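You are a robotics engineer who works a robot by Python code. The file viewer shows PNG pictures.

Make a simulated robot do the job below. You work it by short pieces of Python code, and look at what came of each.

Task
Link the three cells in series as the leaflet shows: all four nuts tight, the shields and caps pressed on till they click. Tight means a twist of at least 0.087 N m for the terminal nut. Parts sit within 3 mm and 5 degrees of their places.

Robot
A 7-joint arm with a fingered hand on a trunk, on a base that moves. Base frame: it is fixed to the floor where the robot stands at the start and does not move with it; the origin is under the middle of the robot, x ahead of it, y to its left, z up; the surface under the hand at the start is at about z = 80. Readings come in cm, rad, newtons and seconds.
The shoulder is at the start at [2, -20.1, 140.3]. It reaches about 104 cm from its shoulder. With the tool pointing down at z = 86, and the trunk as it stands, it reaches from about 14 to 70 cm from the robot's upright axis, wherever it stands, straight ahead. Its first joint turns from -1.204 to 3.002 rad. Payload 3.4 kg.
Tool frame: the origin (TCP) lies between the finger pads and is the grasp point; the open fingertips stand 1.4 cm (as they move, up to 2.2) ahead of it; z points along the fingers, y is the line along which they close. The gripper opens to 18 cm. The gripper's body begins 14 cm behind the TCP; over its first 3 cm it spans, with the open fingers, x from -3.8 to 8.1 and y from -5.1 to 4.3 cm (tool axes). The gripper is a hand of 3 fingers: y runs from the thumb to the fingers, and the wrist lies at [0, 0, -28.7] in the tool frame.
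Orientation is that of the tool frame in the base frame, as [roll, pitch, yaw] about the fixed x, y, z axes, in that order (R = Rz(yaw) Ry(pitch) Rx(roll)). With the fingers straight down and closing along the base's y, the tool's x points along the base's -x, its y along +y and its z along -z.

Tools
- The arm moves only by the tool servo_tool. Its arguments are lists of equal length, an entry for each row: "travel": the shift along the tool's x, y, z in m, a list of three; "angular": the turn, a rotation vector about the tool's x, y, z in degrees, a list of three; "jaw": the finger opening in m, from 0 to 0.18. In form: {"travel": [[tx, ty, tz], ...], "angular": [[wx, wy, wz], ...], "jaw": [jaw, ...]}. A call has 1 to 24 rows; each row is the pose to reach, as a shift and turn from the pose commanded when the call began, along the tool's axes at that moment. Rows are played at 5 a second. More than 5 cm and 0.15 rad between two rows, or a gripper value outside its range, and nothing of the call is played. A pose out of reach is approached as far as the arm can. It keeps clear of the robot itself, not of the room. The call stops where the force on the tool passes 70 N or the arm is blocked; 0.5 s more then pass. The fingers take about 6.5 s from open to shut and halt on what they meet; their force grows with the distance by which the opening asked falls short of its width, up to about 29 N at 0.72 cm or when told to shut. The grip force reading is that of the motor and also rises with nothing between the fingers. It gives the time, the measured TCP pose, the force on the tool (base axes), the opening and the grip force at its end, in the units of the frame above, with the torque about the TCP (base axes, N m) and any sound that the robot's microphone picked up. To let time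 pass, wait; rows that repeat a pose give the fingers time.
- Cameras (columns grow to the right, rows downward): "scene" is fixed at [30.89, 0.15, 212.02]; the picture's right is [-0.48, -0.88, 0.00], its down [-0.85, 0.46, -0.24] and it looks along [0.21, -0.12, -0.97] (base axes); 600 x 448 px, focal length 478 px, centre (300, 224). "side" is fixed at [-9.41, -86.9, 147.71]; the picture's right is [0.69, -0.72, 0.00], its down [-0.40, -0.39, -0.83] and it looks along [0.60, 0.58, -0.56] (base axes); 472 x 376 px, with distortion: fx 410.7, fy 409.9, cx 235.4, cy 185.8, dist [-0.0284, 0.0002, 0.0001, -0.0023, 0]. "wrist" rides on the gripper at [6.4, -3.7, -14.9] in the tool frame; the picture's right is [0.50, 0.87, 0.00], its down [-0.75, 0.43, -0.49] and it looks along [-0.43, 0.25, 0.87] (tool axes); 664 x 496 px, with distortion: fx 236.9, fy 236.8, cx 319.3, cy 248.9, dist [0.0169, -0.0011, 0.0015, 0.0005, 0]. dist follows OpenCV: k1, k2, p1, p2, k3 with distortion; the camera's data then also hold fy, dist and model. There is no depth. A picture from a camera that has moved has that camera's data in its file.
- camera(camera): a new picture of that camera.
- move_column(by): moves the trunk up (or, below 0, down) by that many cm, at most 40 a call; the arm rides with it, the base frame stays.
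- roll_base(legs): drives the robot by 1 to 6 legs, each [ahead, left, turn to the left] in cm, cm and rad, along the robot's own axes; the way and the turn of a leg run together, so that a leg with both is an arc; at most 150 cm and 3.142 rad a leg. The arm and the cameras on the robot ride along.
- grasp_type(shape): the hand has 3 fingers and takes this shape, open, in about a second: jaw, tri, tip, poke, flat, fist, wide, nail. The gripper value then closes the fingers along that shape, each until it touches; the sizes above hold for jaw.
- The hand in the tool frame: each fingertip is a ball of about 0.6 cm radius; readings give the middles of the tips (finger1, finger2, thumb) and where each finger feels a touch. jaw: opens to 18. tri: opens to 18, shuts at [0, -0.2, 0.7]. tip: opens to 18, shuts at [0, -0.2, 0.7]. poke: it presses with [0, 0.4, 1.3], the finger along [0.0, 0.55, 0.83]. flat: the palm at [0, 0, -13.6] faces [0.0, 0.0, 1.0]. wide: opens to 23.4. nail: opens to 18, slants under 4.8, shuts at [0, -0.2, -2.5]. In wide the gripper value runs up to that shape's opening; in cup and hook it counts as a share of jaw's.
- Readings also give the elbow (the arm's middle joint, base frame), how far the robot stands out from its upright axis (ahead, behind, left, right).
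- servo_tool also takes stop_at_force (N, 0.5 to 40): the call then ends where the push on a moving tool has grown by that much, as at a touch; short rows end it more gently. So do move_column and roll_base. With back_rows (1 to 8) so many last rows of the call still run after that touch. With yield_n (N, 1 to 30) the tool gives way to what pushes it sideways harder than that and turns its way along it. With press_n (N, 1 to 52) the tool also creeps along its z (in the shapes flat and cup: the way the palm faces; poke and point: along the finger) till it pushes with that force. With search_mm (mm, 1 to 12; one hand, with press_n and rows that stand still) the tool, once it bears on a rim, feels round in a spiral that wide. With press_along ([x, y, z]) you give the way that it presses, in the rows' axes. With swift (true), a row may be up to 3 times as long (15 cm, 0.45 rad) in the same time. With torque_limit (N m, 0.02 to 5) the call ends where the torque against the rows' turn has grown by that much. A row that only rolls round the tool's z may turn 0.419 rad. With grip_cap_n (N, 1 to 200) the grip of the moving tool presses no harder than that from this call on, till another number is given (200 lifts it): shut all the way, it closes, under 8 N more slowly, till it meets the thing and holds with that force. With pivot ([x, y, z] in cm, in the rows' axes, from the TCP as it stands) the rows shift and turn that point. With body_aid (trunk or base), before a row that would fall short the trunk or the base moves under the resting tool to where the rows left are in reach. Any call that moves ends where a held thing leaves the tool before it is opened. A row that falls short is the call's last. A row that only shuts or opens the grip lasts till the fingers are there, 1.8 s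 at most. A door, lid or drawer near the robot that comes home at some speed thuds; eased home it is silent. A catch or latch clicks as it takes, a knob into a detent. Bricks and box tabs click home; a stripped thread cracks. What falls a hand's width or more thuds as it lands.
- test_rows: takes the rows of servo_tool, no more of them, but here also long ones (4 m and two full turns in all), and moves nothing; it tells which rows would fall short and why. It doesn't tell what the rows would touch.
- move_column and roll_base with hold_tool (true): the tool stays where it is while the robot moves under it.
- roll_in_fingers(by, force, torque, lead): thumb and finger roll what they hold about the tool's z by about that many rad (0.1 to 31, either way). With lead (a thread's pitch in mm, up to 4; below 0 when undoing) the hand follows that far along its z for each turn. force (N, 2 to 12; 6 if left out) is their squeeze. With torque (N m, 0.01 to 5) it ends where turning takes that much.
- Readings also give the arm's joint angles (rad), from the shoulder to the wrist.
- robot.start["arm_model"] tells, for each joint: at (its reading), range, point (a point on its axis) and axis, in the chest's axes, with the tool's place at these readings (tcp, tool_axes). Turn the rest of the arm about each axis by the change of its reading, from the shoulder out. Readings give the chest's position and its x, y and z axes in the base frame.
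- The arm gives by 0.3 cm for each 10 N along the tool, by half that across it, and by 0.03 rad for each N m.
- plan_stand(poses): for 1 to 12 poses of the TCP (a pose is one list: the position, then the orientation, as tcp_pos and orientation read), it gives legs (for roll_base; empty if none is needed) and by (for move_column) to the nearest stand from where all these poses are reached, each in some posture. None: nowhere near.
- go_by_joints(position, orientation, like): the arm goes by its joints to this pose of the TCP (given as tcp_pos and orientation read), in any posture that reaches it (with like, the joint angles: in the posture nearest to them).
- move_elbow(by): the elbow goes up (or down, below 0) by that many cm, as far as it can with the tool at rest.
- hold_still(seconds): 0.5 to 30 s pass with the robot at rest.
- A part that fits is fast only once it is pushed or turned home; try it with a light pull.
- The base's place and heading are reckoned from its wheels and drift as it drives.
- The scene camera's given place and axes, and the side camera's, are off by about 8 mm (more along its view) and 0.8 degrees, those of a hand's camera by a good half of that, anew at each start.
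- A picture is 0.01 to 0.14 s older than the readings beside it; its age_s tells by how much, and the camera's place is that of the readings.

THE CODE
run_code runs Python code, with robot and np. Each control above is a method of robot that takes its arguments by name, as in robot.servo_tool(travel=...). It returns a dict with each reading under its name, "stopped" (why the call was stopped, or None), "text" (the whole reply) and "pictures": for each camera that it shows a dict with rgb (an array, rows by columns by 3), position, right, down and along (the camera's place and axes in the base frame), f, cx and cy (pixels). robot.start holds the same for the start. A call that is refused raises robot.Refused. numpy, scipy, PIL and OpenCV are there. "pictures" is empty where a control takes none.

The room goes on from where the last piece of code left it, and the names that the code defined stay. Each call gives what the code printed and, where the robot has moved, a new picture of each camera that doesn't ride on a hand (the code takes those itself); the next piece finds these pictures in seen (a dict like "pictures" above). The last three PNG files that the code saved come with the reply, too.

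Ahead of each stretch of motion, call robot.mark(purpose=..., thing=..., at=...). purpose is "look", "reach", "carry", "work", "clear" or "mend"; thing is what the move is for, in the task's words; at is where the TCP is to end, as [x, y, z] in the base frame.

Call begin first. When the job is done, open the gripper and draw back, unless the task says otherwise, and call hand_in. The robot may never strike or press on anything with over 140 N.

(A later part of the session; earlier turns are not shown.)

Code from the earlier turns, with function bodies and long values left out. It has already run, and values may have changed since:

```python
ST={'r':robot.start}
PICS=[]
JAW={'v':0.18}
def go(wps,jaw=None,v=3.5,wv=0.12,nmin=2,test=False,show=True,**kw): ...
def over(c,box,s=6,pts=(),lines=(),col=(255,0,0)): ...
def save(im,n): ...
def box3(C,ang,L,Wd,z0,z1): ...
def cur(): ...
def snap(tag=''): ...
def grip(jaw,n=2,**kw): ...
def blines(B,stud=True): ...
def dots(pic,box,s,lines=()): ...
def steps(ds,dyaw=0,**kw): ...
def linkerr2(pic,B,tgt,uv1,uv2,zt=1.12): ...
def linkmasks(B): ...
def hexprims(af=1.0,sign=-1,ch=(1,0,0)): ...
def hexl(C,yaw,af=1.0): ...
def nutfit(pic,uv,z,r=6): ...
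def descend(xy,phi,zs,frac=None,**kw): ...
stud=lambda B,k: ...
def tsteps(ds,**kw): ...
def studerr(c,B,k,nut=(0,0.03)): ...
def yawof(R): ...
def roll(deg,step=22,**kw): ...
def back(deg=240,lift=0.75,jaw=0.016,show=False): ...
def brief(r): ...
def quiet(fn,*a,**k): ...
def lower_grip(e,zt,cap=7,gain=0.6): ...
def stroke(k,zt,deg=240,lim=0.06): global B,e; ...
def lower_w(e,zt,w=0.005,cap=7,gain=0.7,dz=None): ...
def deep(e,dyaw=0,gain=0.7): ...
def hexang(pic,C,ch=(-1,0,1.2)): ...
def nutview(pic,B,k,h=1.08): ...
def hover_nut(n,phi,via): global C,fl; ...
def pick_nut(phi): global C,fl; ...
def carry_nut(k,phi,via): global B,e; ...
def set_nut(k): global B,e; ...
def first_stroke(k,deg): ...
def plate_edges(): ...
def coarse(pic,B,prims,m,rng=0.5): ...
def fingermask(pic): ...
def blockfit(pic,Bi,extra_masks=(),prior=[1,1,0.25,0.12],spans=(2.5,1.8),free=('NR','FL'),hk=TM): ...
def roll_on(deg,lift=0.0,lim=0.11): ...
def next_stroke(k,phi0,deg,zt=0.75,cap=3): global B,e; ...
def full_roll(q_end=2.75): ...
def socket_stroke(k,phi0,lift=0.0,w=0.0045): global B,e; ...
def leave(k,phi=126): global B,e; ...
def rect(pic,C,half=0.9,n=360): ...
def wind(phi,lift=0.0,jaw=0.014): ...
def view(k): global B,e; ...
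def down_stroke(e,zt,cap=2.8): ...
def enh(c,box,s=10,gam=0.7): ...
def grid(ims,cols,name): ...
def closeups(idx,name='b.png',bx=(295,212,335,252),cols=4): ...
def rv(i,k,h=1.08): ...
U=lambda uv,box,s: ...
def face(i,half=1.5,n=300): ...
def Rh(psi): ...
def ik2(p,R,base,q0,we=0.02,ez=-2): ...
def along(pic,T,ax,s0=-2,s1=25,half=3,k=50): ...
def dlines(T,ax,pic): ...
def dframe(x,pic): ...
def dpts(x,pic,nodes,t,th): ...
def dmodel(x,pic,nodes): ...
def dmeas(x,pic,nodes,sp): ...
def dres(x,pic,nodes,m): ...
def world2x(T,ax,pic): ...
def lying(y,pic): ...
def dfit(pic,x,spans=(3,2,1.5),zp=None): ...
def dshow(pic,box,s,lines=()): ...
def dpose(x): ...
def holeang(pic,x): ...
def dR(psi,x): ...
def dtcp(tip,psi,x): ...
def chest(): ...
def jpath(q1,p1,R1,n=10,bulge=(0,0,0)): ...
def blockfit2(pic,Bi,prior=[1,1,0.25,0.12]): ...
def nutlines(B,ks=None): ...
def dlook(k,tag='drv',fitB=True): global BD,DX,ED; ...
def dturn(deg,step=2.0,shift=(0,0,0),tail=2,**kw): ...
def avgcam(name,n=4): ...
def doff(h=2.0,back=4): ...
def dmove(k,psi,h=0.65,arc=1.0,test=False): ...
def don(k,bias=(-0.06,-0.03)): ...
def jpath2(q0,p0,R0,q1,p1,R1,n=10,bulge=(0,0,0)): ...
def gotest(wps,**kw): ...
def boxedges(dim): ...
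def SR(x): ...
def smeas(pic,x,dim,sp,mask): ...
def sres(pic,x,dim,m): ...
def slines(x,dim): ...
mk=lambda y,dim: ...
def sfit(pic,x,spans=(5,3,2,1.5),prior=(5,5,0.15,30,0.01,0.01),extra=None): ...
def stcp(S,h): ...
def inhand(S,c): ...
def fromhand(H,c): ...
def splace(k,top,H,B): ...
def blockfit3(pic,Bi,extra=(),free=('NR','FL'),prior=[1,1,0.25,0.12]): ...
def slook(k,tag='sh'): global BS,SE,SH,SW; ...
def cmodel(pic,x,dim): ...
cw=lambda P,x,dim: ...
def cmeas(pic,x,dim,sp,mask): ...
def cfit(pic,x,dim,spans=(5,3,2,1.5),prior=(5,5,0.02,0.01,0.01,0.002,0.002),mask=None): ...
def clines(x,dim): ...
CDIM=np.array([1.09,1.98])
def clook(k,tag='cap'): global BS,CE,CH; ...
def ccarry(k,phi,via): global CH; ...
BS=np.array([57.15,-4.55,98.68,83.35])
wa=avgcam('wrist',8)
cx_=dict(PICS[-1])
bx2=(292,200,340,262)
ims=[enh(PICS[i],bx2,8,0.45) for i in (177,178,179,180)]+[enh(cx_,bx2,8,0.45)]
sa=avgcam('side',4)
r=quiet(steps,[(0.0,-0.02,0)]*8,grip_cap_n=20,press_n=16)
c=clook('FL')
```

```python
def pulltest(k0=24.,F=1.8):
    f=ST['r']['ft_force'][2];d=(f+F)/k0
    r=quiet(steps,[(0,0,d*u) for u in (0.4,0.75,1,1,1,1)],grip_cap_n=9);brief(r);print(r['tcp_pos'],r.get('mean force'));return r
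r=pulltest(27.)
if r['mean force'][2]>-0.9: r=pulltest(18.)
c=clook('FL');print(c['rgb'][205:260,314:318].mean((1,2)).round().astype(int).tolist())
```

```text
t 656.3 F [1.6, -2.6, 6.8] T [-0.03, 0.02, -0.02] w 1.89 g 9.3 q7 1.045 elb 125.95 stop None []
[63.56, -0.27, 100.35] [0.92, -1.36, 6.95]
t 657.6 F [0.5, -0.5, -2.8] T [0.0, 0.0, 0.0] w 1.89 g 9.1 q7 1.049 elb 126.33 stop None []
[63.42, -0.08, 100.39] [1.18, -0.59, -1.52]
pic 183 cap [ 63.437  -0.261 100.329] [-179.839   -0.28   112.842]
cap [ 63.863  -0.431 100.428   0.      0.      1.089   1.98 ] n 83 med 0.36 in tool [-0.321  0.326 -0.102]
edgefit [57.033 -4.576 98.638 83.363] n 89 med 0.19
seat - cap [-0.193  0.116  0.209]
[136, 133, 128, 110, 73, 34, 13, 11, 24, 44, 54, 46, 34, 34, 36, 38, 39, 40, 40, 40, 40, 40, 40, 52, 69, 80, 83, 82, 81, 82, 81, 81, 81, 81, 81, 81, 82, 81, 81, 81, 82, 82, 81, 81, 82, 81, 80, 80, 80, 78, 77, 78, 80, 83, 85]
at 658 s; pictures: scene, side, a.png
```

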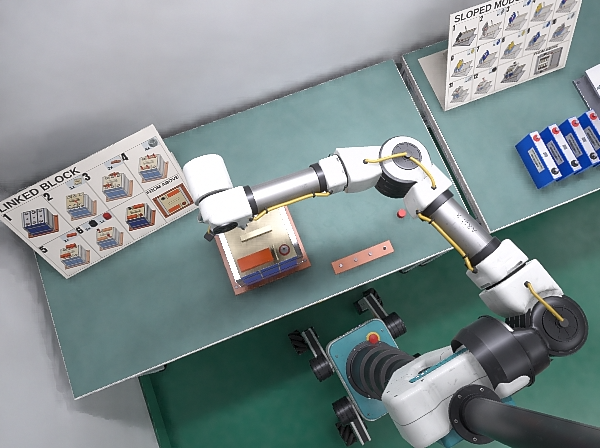

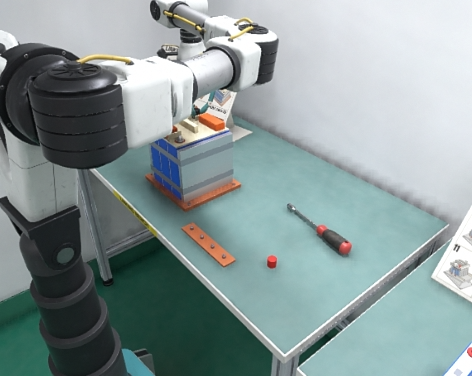

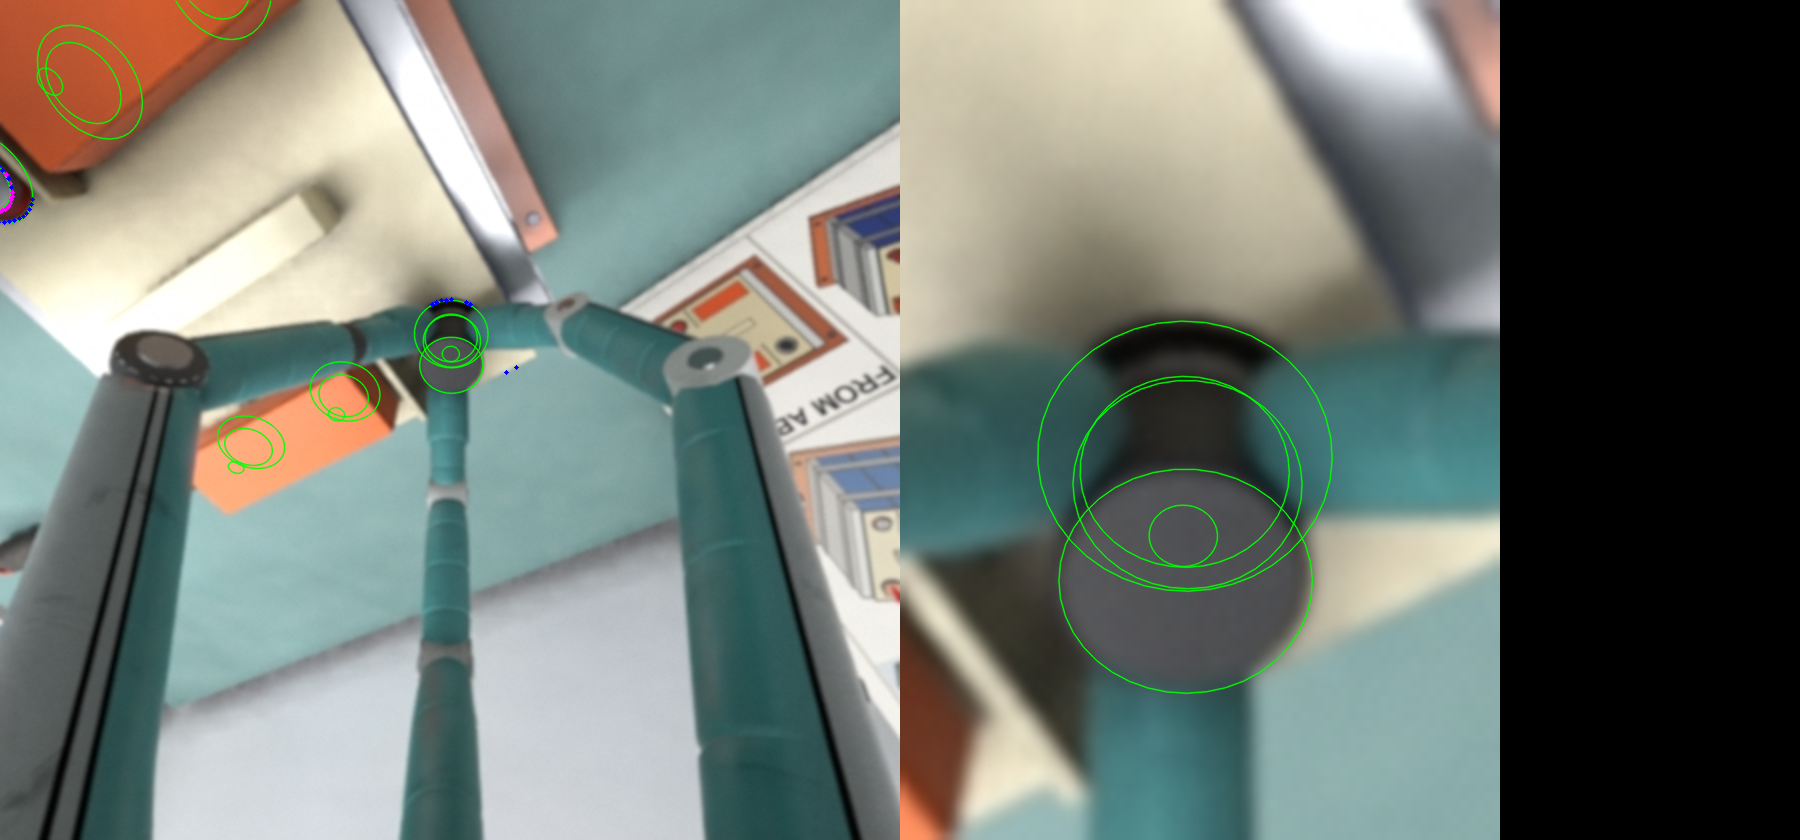

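```python
p,R=cur();robot.mark(purpose='clear',thing='black cap',at=(p+[0,0,3]).tolist())
JAW['v']=0.033;r=quiet(tsteps,[(-0.06,0.1,0.08)]*3);brief(r);print(r.get('touch'))
ca=snap('caprel')
CK=np.array([46.85,-44.8,82.12,0,0]);CNAME='red cap'
if not r.get('touch') or not any(r['touch']):
    r=quiet(steps,[(0,0,z) for z in (0.6,1.6,3.0)]);brief(r);cb=snap('capup')
    robot.mark(purpose='reach',thing=CNAME,at=[CK[0],CK[1],82.15])
    wps=[(p+[-1.5,-4.5,4.5],120),((54,-25,102),148),((CK[0]+0.3,CK[1]+1,90),173),((CK[0],CK[1],85),173)]
    if gotest(wps):
        r=go(wps,jaw=0.037,show=False);brief(r);print(r['elbow'])
        c=snap('caphover');CK=cfit(c,CK,CDIM,mask=fingermask(c));save(dots(c,(240,160,400,300),6,clines(CK,CDIM)),'a.png')
    ims=[]
    for c_ in (ca,cb):
        Bq=blockfit3(c_,np.r_[BS[:2],98.68,83.35],[box3(stud(BS,'FL'),0,2.2,2.2,98.6,100.7)]);x=cfit(c_,np.r_[stud(Bq,'FL')+[0,0,2.1],0,0],CDIM,prior=(5,5,0.3,3,3,0.002,0.002));print(x[:3]-stud(Bq,'FL'));ims.append(dots(c_,(280,175,355,270),8,clines(x,CDIM)+blines(Bq)))
    grid(ims,2,'b.png')
CAPPED=['FL']
```

```text
t 658.8 F [-0.2, 0.2, 0.5] T [-0.02, -0.02, -0.02] w 3.37 g 0.1 q7 1.045 elb 126.3 stop None []
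None
pic 184 caprel [ 63.588  -0.164 100.43 ] [-179.845   -0.362  112.807]
t 660.0 F [1.0, 0.2, -0.6] T [0.02, 0.02, -0.05] w 3.38 g 0.1 q7 1.042 elb 127.83 stop None []
pic 185 capup [ 63.739  -0.192 103.417] [-179.92    -0.255  112.714]
18 every row is in reach
t 664.0 F [0.0, 0.2, -0.6] T [-0.01, -0.01, 0.0] w 3.75 g 0.0 q7 -0.185 elb 120.24 stop None []
[27.3, -75.15, 120.24]
pic 186 caphover [ 46.912 -45.052  85.1  ] [-179.931    0.13   173.652]
cap [ 46.76  -44.691  82.122  -0.      0.      1.09    1.98 ] n 84 med 0.2 in tool [0.198 0.345 2.977]
edgefit [57.081 -4.499 98.714 83.342] n 95 med 0.23
cap [ 63.871  -0.355 100.559   3.733   2.724   1.09    1.98 ] n 84 med 0.22 in tool [-0.285  0.186 -0.131]
[ 0.151 -0.116  1.845]
edgefit [57.153 -4.533 98.684 83.215] n 102 med 0.11
cap [ 63.358  -0.021 102.086  11.541   8.558   1.09    1.98 ] n 80 med 0.16 in tool [ 0.299 -0.284  1.332]
[-0.443  0.268  3.403]
at 664 s; pictures: scene, side, a.png, b.png
```

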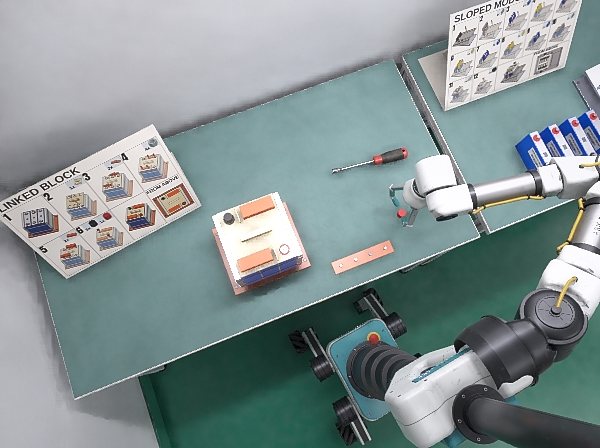

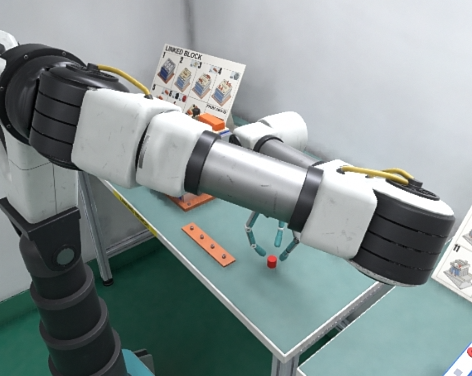

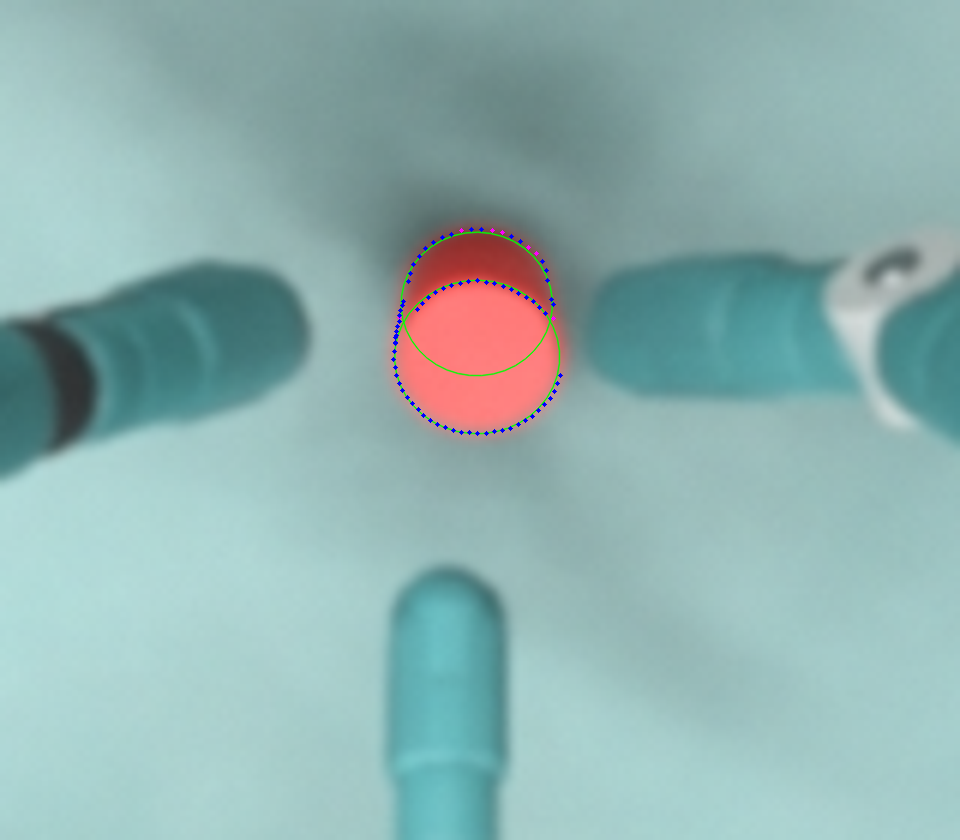

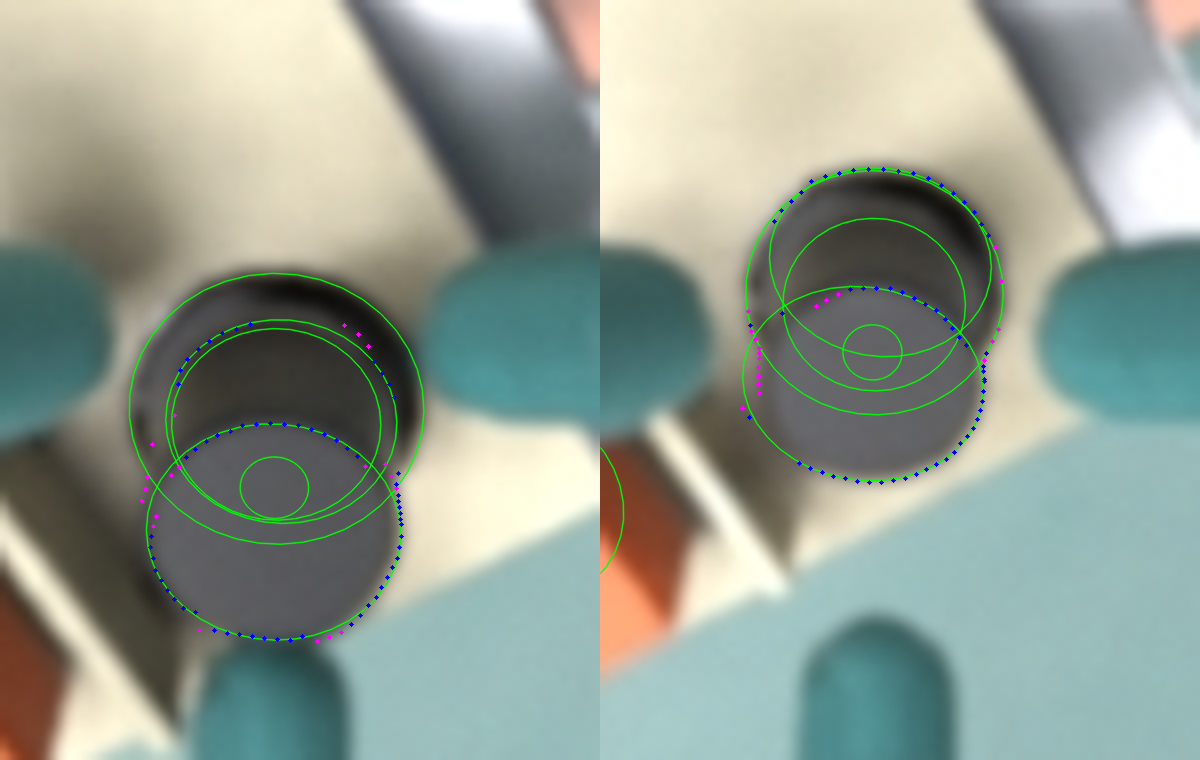

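```python
r=quiet(descend,CK[:2],173,[84.8,84.1,83.4,82.7,82.35,82.2],stop_at_force=5);brief(r)
c0=snap('capdown');CK=cfit(c0,CK,CDIM,prior=(5,5,0.05,0.01,0.01,0.1,0.2));d=c0['R'].T@(CK[:3]-c0['p'])
if not r['stopped'] and np.hypot(*d[:2])<0.4:
    r=quiet(grip,0.0,3,grip_cap_n=10);brief(r);print(r['fingertips'],r.get('touch'))
    c=snap('capgrip');CK=cfit(c,CK,CDIM)
    grid([over(c0,(275,190,355,280),8),dots(c,(275,190,355,280),8,clines(CK,CDIM))],2,'b.png')
    if r.get('touch') and all(r['touch']) and 1.4<r['gripper_width']<2.4:
        BS=np.array([57.15,-4.55,98.68,83.35]);ccarry('NR',173,[((48.5,-28,101.5),173)])
```

```text
t 665.8 F [0.2, -0.1, -0.2] T [0.02, -0.02, 0.0] w 3.75 g 0.1 q7 -0.159 elb 118.89 stop None []
pic 187 capdown [ 46.874 -44.693  82.21 ] [-179.928    0.038  172.531]
cap [ 46.875 -44.799  82.123  -0.      0.      1.094   2.084] n 97 med 0.11 in tool [-0.015 -0.104  0.087]
t 667.6 F [-0.4, 0.0, 0.2] T [-0.02, -0.03, 0.02] w 2.06 g 10.1 q7 -0.159 elb 118.89 stop None []
[[1.31, 0.51, 0.56], [-1.37, 0.88, 0.7], [-0.03, -1.35, 0.62]] [[0.74, 0.47, 0.62], [-1.01, 0.57, 0.72], [-0.16, -1.16, 0.59]]
pic 188 capgrip [ 46.879 -44.695  82.201] [-179.926    0.055  172.523]
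cap [ 47.105 -44.649  82.132  -0.      0.      1.091   1.98 ] n 80 med 0.51 in tool [-0.218  0.076  0.069]
15 every row is in reach
t 671.4 F [-0.8, -0.6, -0.1] T [0.0, 0.0, -0.01] w 1.98 g 9.7 q7 0.384 elb 126.47 stop None []
[[1.08, 0.7, 0.7], [-1.39, 0.83, 0.7], [-0.03, -1.35, 0.62]] [[0.83, 0.64, 0.72], [-1.12, 0.6, 0.74], [-0.07, -1.16, 0.57]]
pic 189 cap [ 50.261  -8.696 102.981] [179.818  -0.189 172.989]
cap [ 50.431  -8.643 102.919  -0.      0.      1.091   1.98 ] n 78 med 0.22 in tool [-0.162  0.073  0.061]
edgefit [57.127 -4.611 98.826 83.33 ] n 50 med 0.28
seat - cap [ 0.057 -0.226 -2.093]
at 671 s; pictures: scene, side, b.png, a.png
```

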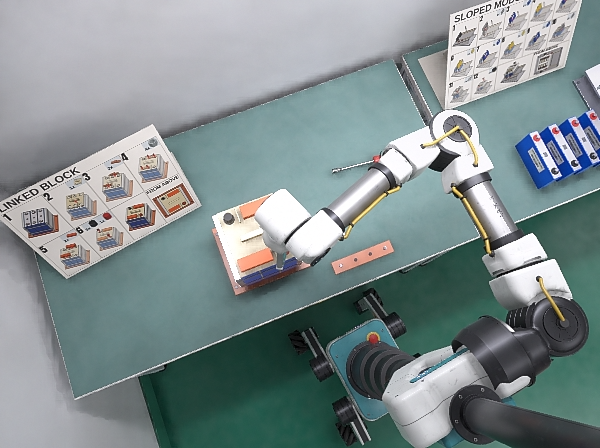

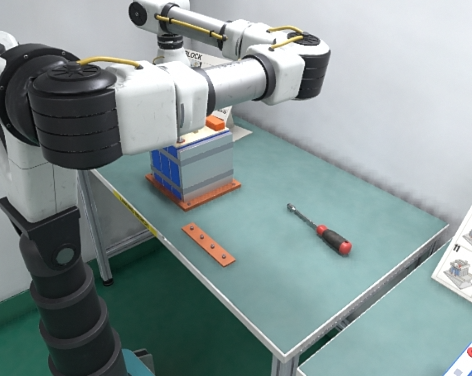

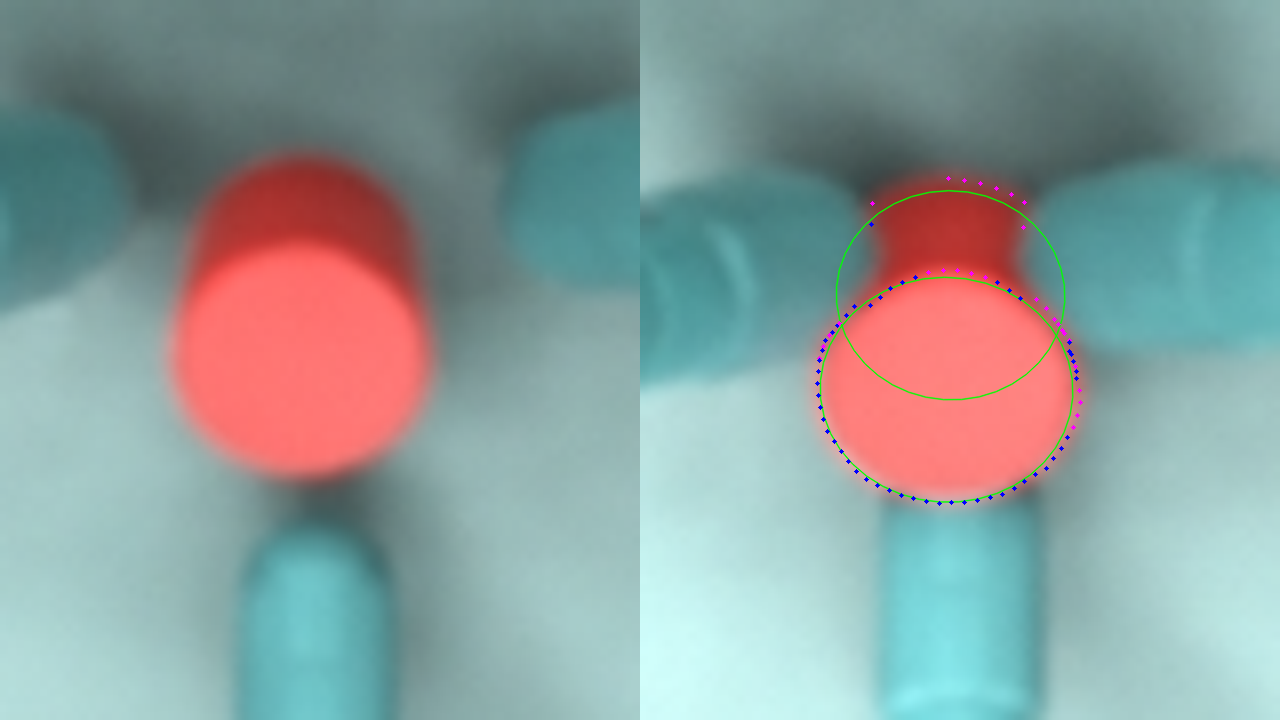

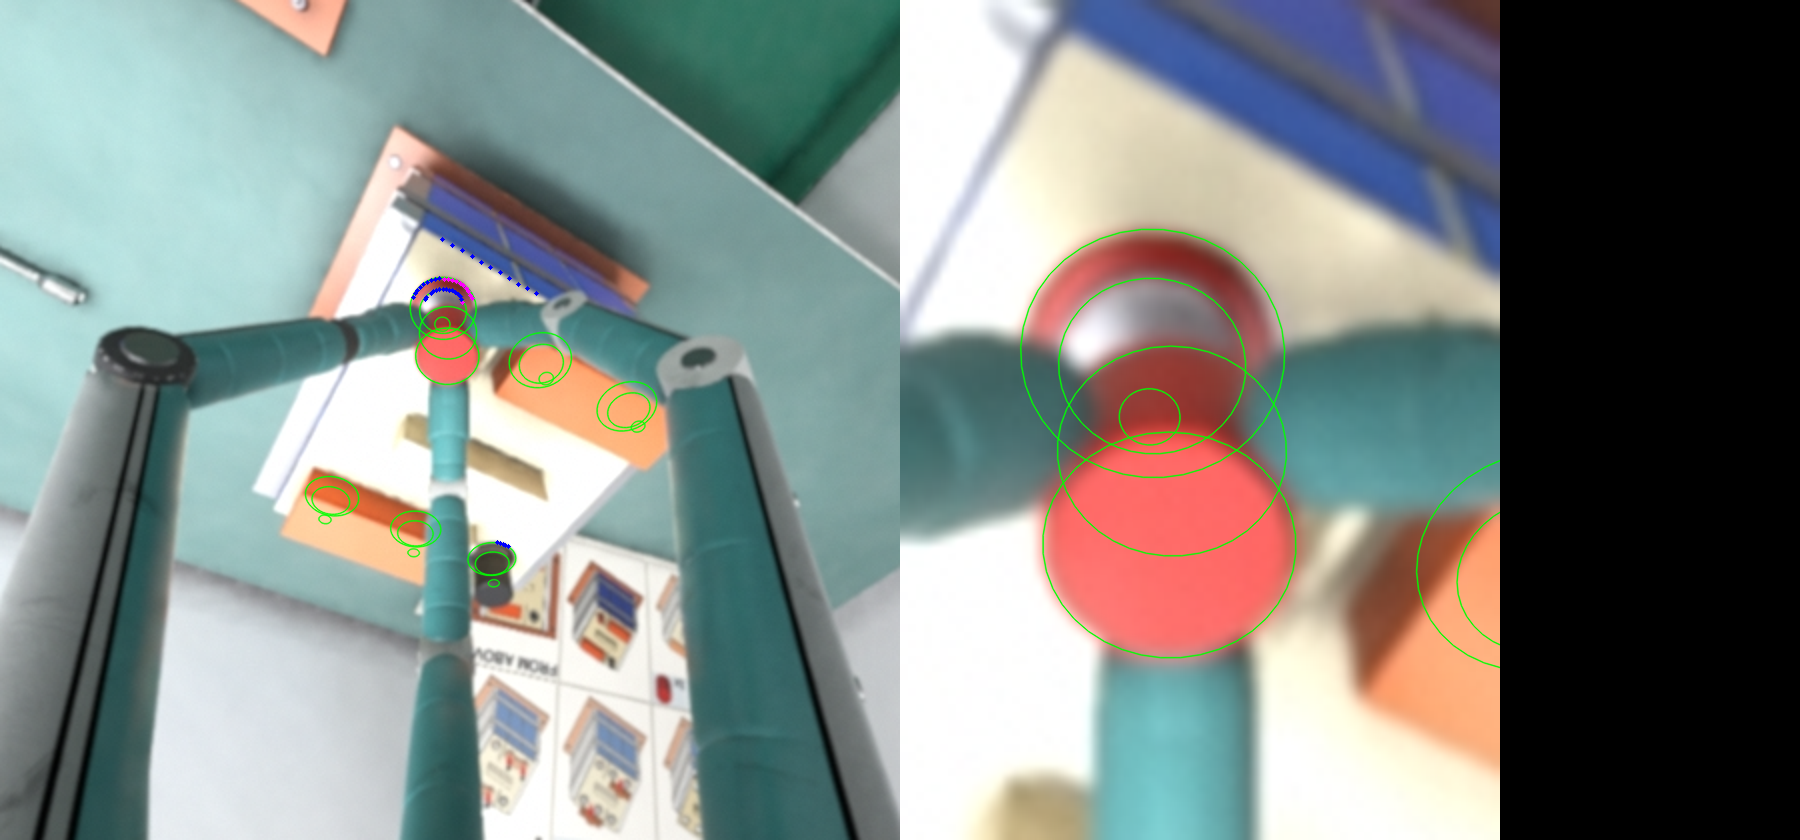

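```python
zs=-CE[2]+0.1+np.array([-2.05,-1.7,-1.4,-1.1,-0.8,-0.55,-0.32,-0.14,0,0.12,0.24,0.3])
r=quiet(steps,[(CE[0]+0.02,CE[1],-z) for z in zs],stop_at_force=4.5);brief(r);print(r['fingertips'],r.get('touch'))
c=clook('NR')
```

```text
t 673.3 F [-0.4, -0.9, 0.3] T [0.01, -0.02, 0.01] w 2.07 g 9.8 q7 0.375 elb 125.69 stop stopped in row 7: the force on the tool changed by as much as was asked; the commanded pose now lies on the row's line, as far along as the tool got []
[[1.23, 0.58, 0.61], [-1.34, 0.7, 0.61], [-0.04, -1.44, 0.52]] [[0.79, 0.52, 0.55], [-1.04, 0.5, 0.56], [-0.1, -1.09, 0.48]]
pic 190 cap [ 50.338  -9.008 101.704] [179.834  -0.24  173.163]
cap [ 50.549  -9.01  101.648  -0.      0.      1.091   1.98 ] n 83 med 0.4 in tool [-0.21   0.023  0.055]
edgefit [57.005 -4.637 98.632 83.282] n 44 med 0.2
seat - cap [-0.187  0.121 -1.016]
at 673 s; pictures: scene, side, a.png
```

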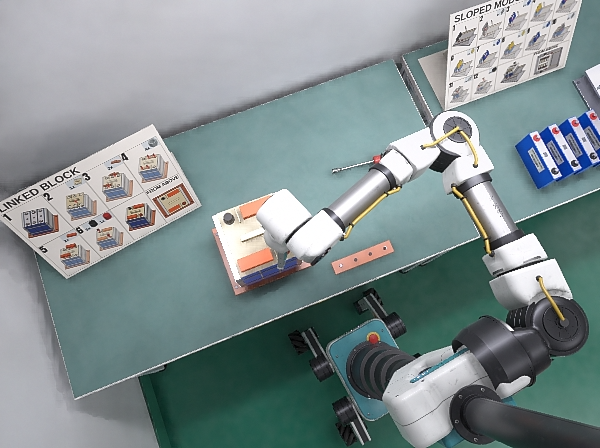

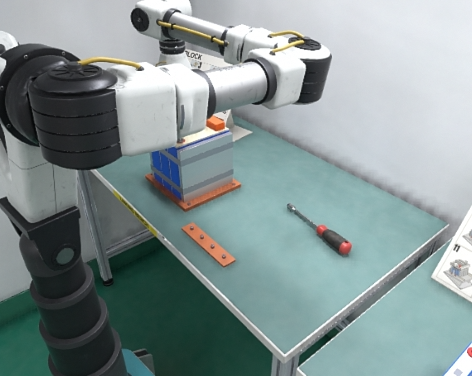

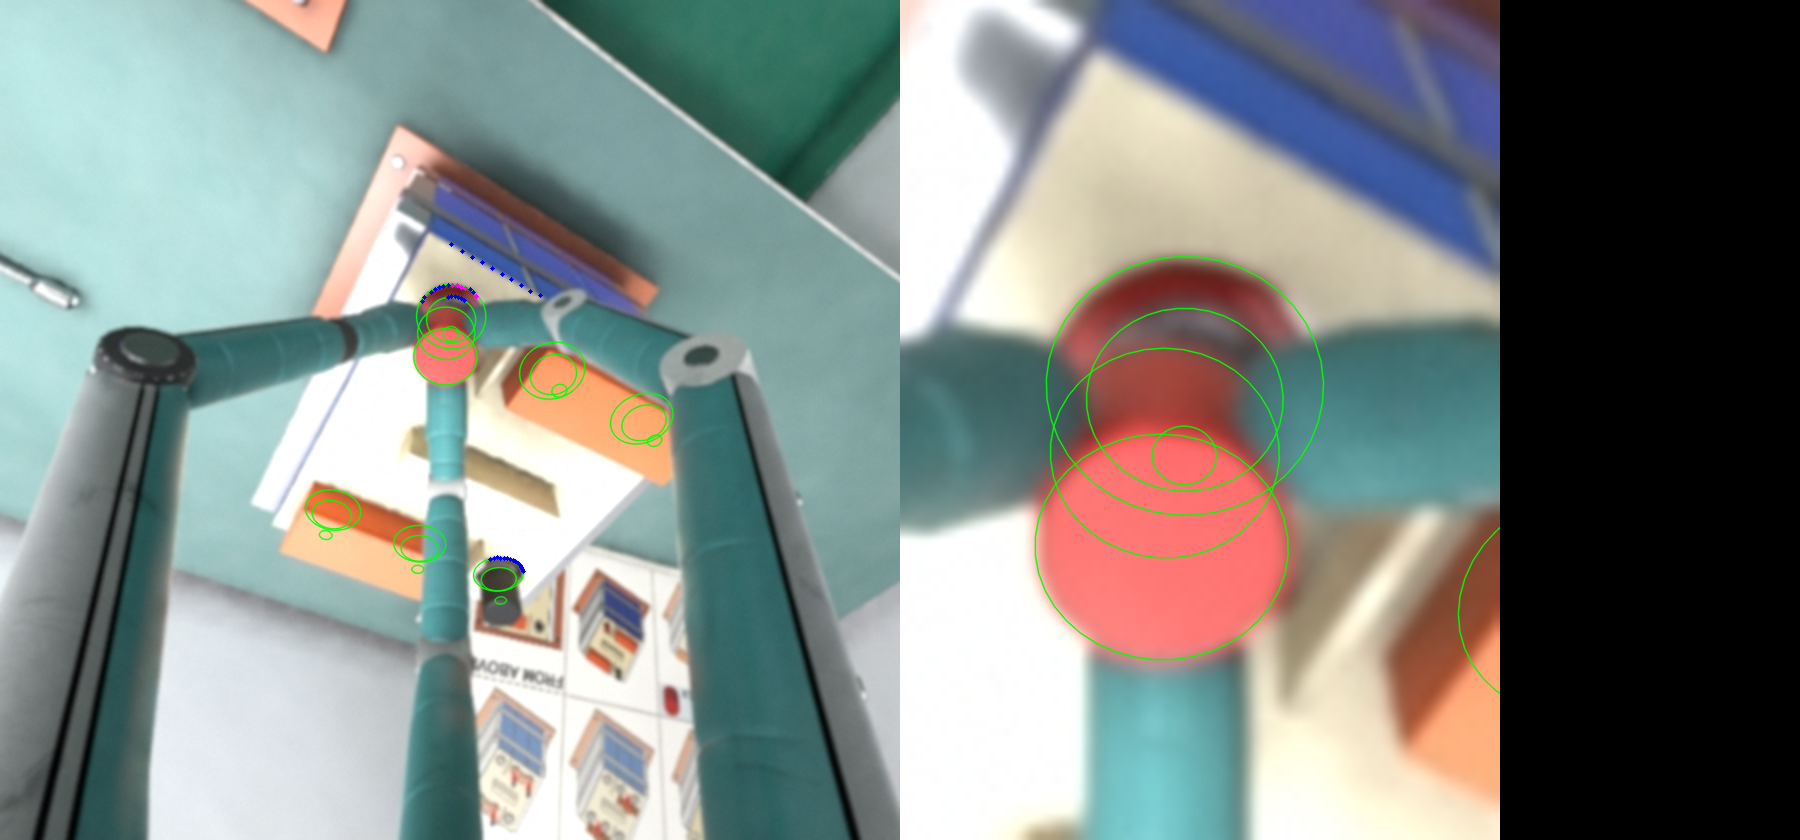

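```python
robot.mark(purpose='mend',thing='red cap',at=(cur()[0]+[-0.1,0.15,-1.1]).tolist())
r=quiet(steps,[(0,0,0.15),(-0.05,0.07,0.2),(-0.1,0.13,0.2),(-0.1,0.13,0.15)]);brief(r);print(r['fingertips'])
c=clook('NR');grid([enh(PICS[i],(290,200,340,262),7,1.0) for i in (188,189,190,-1)],4,'b.png')
```

```text
t 674.5 F [0.5, 0.3, 0.9] T [-0.01, 0.0, 0.0] w 2.08 g 10.3 q7 0.38 elb 125.65 stop None []
[[1.23, 0.58, 0.61], [-1.34, 0.7, 0.61], [-0.04, -1.44, 0.52]]
pic 191 cap [ 50.264  -8.939 101.906] [179.807  -0.147 172.952]
cap [ 50.481  -8.929 101.852  -0.     -0.      1.09    1.98 ] n 80 med 0.34 in tool [-0.215  0.036  0.054]
edgefit [57.049 -4.625 98.713 83.341] n 36 med 0.29
seat - cap [-0.07   0.045 -1.139]
at 674 s; pictures: scene, side, a.png, b.png
```

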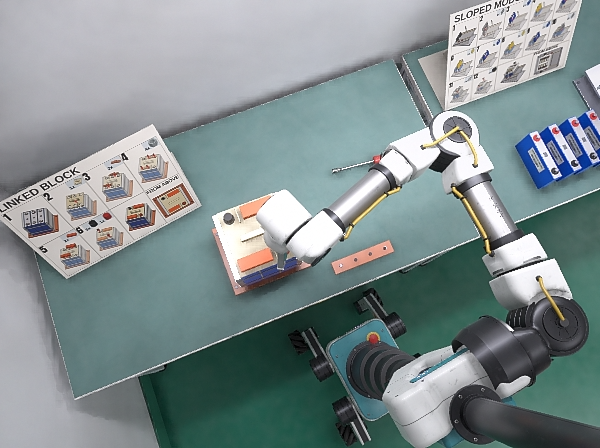

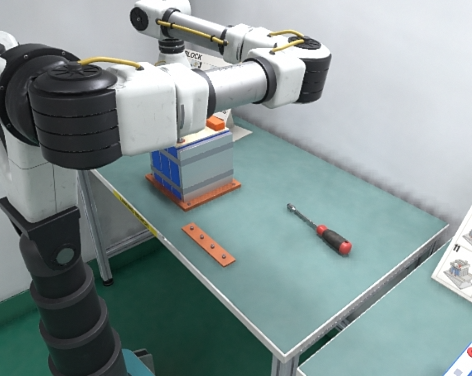

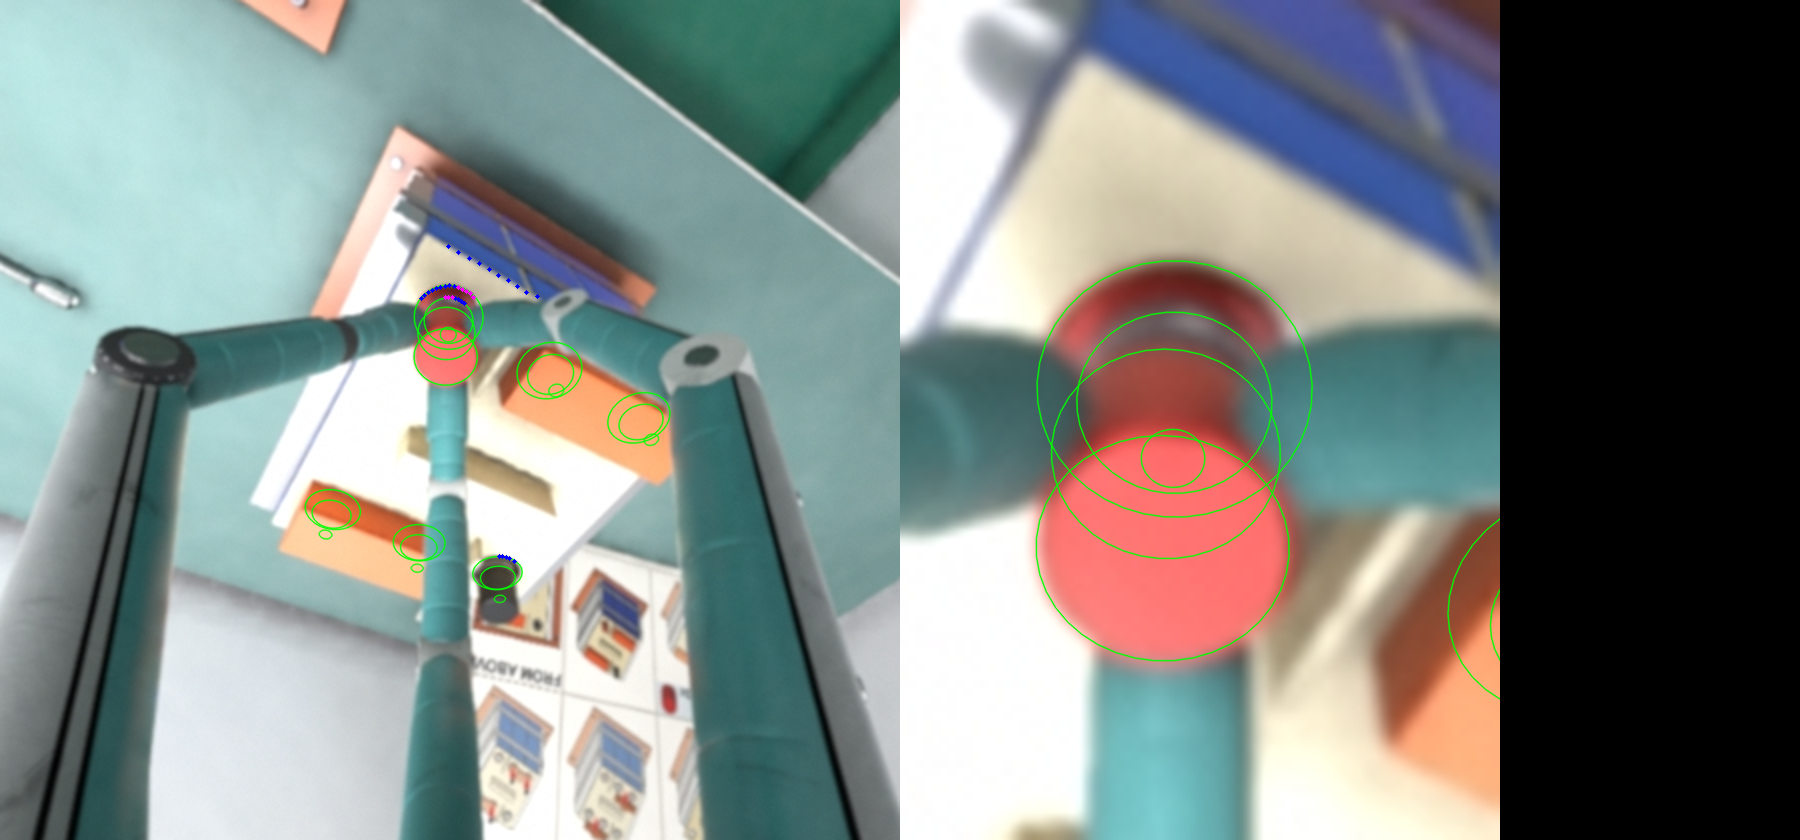

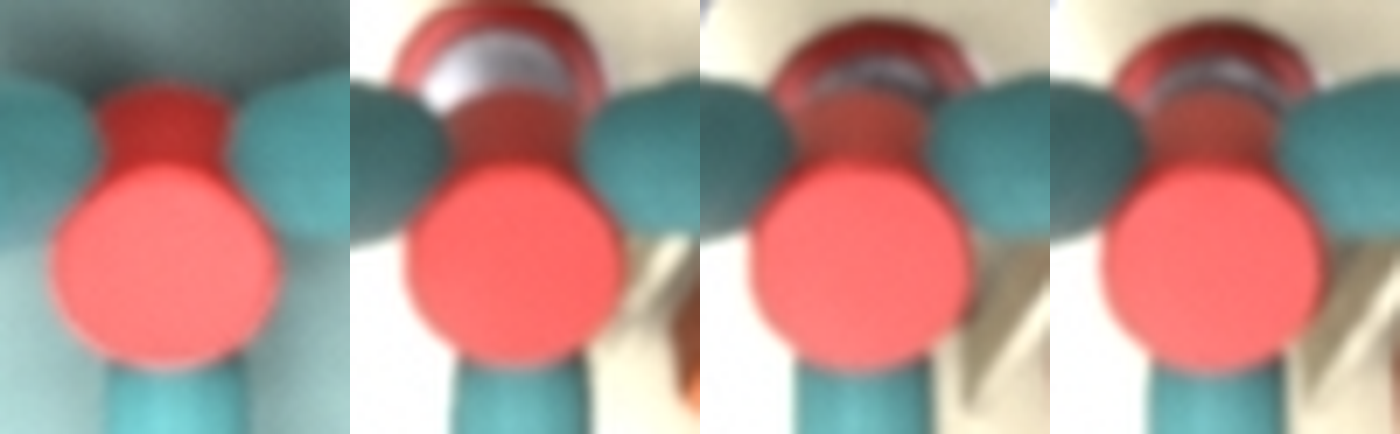

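```python
robot.mark(purpose='work',thing='red cap',at=(cur()[0]+[0,0.04,-1.3]).tolist())
r=quiet(steps,[(-0.01,0.04,-z) for z in (0.08,0.2,0.35,0.5,0.68,0.86,1.04,1.2,1.33,1.45,1.52)],stop_at_force=4.5);brief(r);print(r['fingertips'],r.get('touch'))
c=clook('NR')
```

```text
t 677.3 F [1.3, 0.1, 3.2] T [0.01, 0.0, 0.03] w 1.95 g 9.6 q7 0.377 elb 125.17 stop None []
[[1.08, 0.67, 0.61], [-1.36, 0.78, 0.62], [0.01, -1.45, 0.52]] [[0.65, 0.51, 0.56], [-1.08, 0.61, 0.49], [-0.12, -1.04, 0.54]]
pic 192 cap [ 50.24   -8.844 100.457] [179.722  -0.194 173.046]
cap [ 50.575  -8.762 100.409   0.     -0.      1.091   1.98 ] n 71 med 0.24 in tool [-0.323  0.122  0.047]
edgefit [56.939 -4.732 98.684 83.353] n 25 med 0.13
seat - cap [-0.274 -0.23   0.275]
at 677 s; pictures: scene, side, a.png
```

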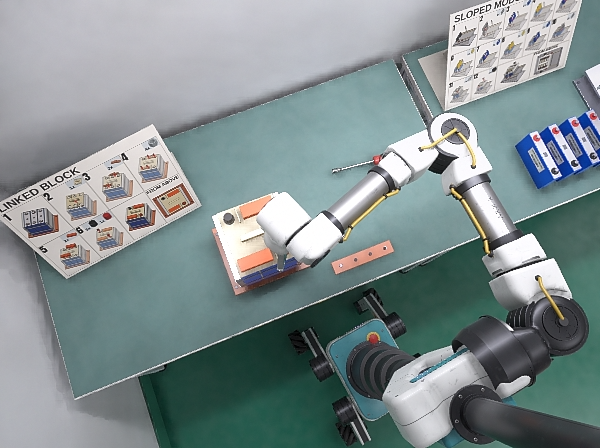

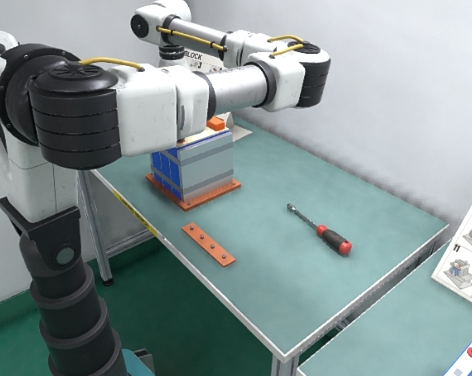

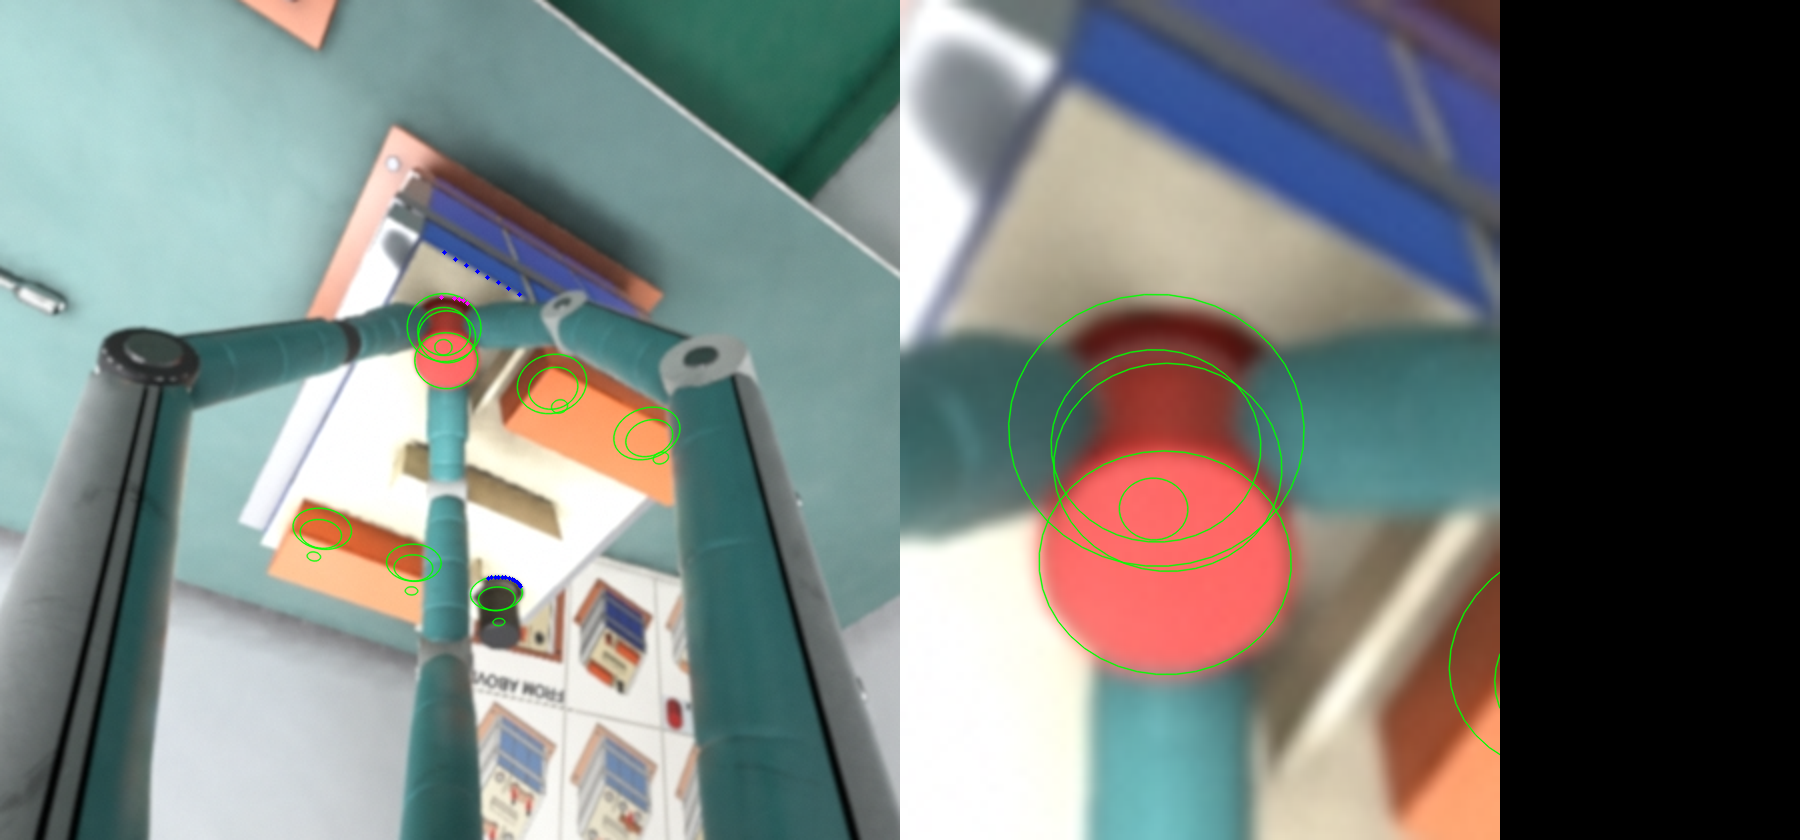

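```python
r=quiet(steps,[(0.02,0.0,-z) for z in (0.05,0.1)+(0.15,)*8],grip_cap_n=20,press_n=17);brief(r);print(r['fingertips'],r.get('touch'),r.get('mean force'))
if 'snap' in r['text']:
    r=pulltest(19.)
    if r['mean force'][2]>-0.9: r=pulltest(18.)
c=clook('NR')
```

```text
t 680.0 F [0.4, -1.8, 17.5] T [0.05, -0.06, 0.03] w 2.21 g 20.1 q7 0.374 elb 124.78 stop None ['heard: snap']
[[0.99, 0.61, 0.66], [-1.45, 0.8, 0.62], [0.01, -1.26, 0.51]] [[0.76, 0.49, 0.59], [-1.06, 0.61, 0.65], [-0.06, -0.94, 0.51]] [1.11, -1.77, 16.49]
t 681.7 F [3.4, 0.4, -2.7] T [0.04, -0.01, 0.05] w 2.04 g 8.6 q7 0.379 elb 124.57 stop None []
[50.29, -8.86, 100.43] [3.07, 0.09, -1.49]
pic 193 cap [ 50.237  -8.881 100.551] [179.716  -0.245 173.045]
cap [ 50.671  -8.733 100.513   0.      0.      1.091   1.98 ] n 76 med 0.24 in tool [-0.413  0.2    0.038]
edgefit [56.985 -4.459 98.877 83.353] n 18 med 0.17
seat - cap [-0.324  0.013  0.364]
at 682 s; pictures: scene, side, a.png
```

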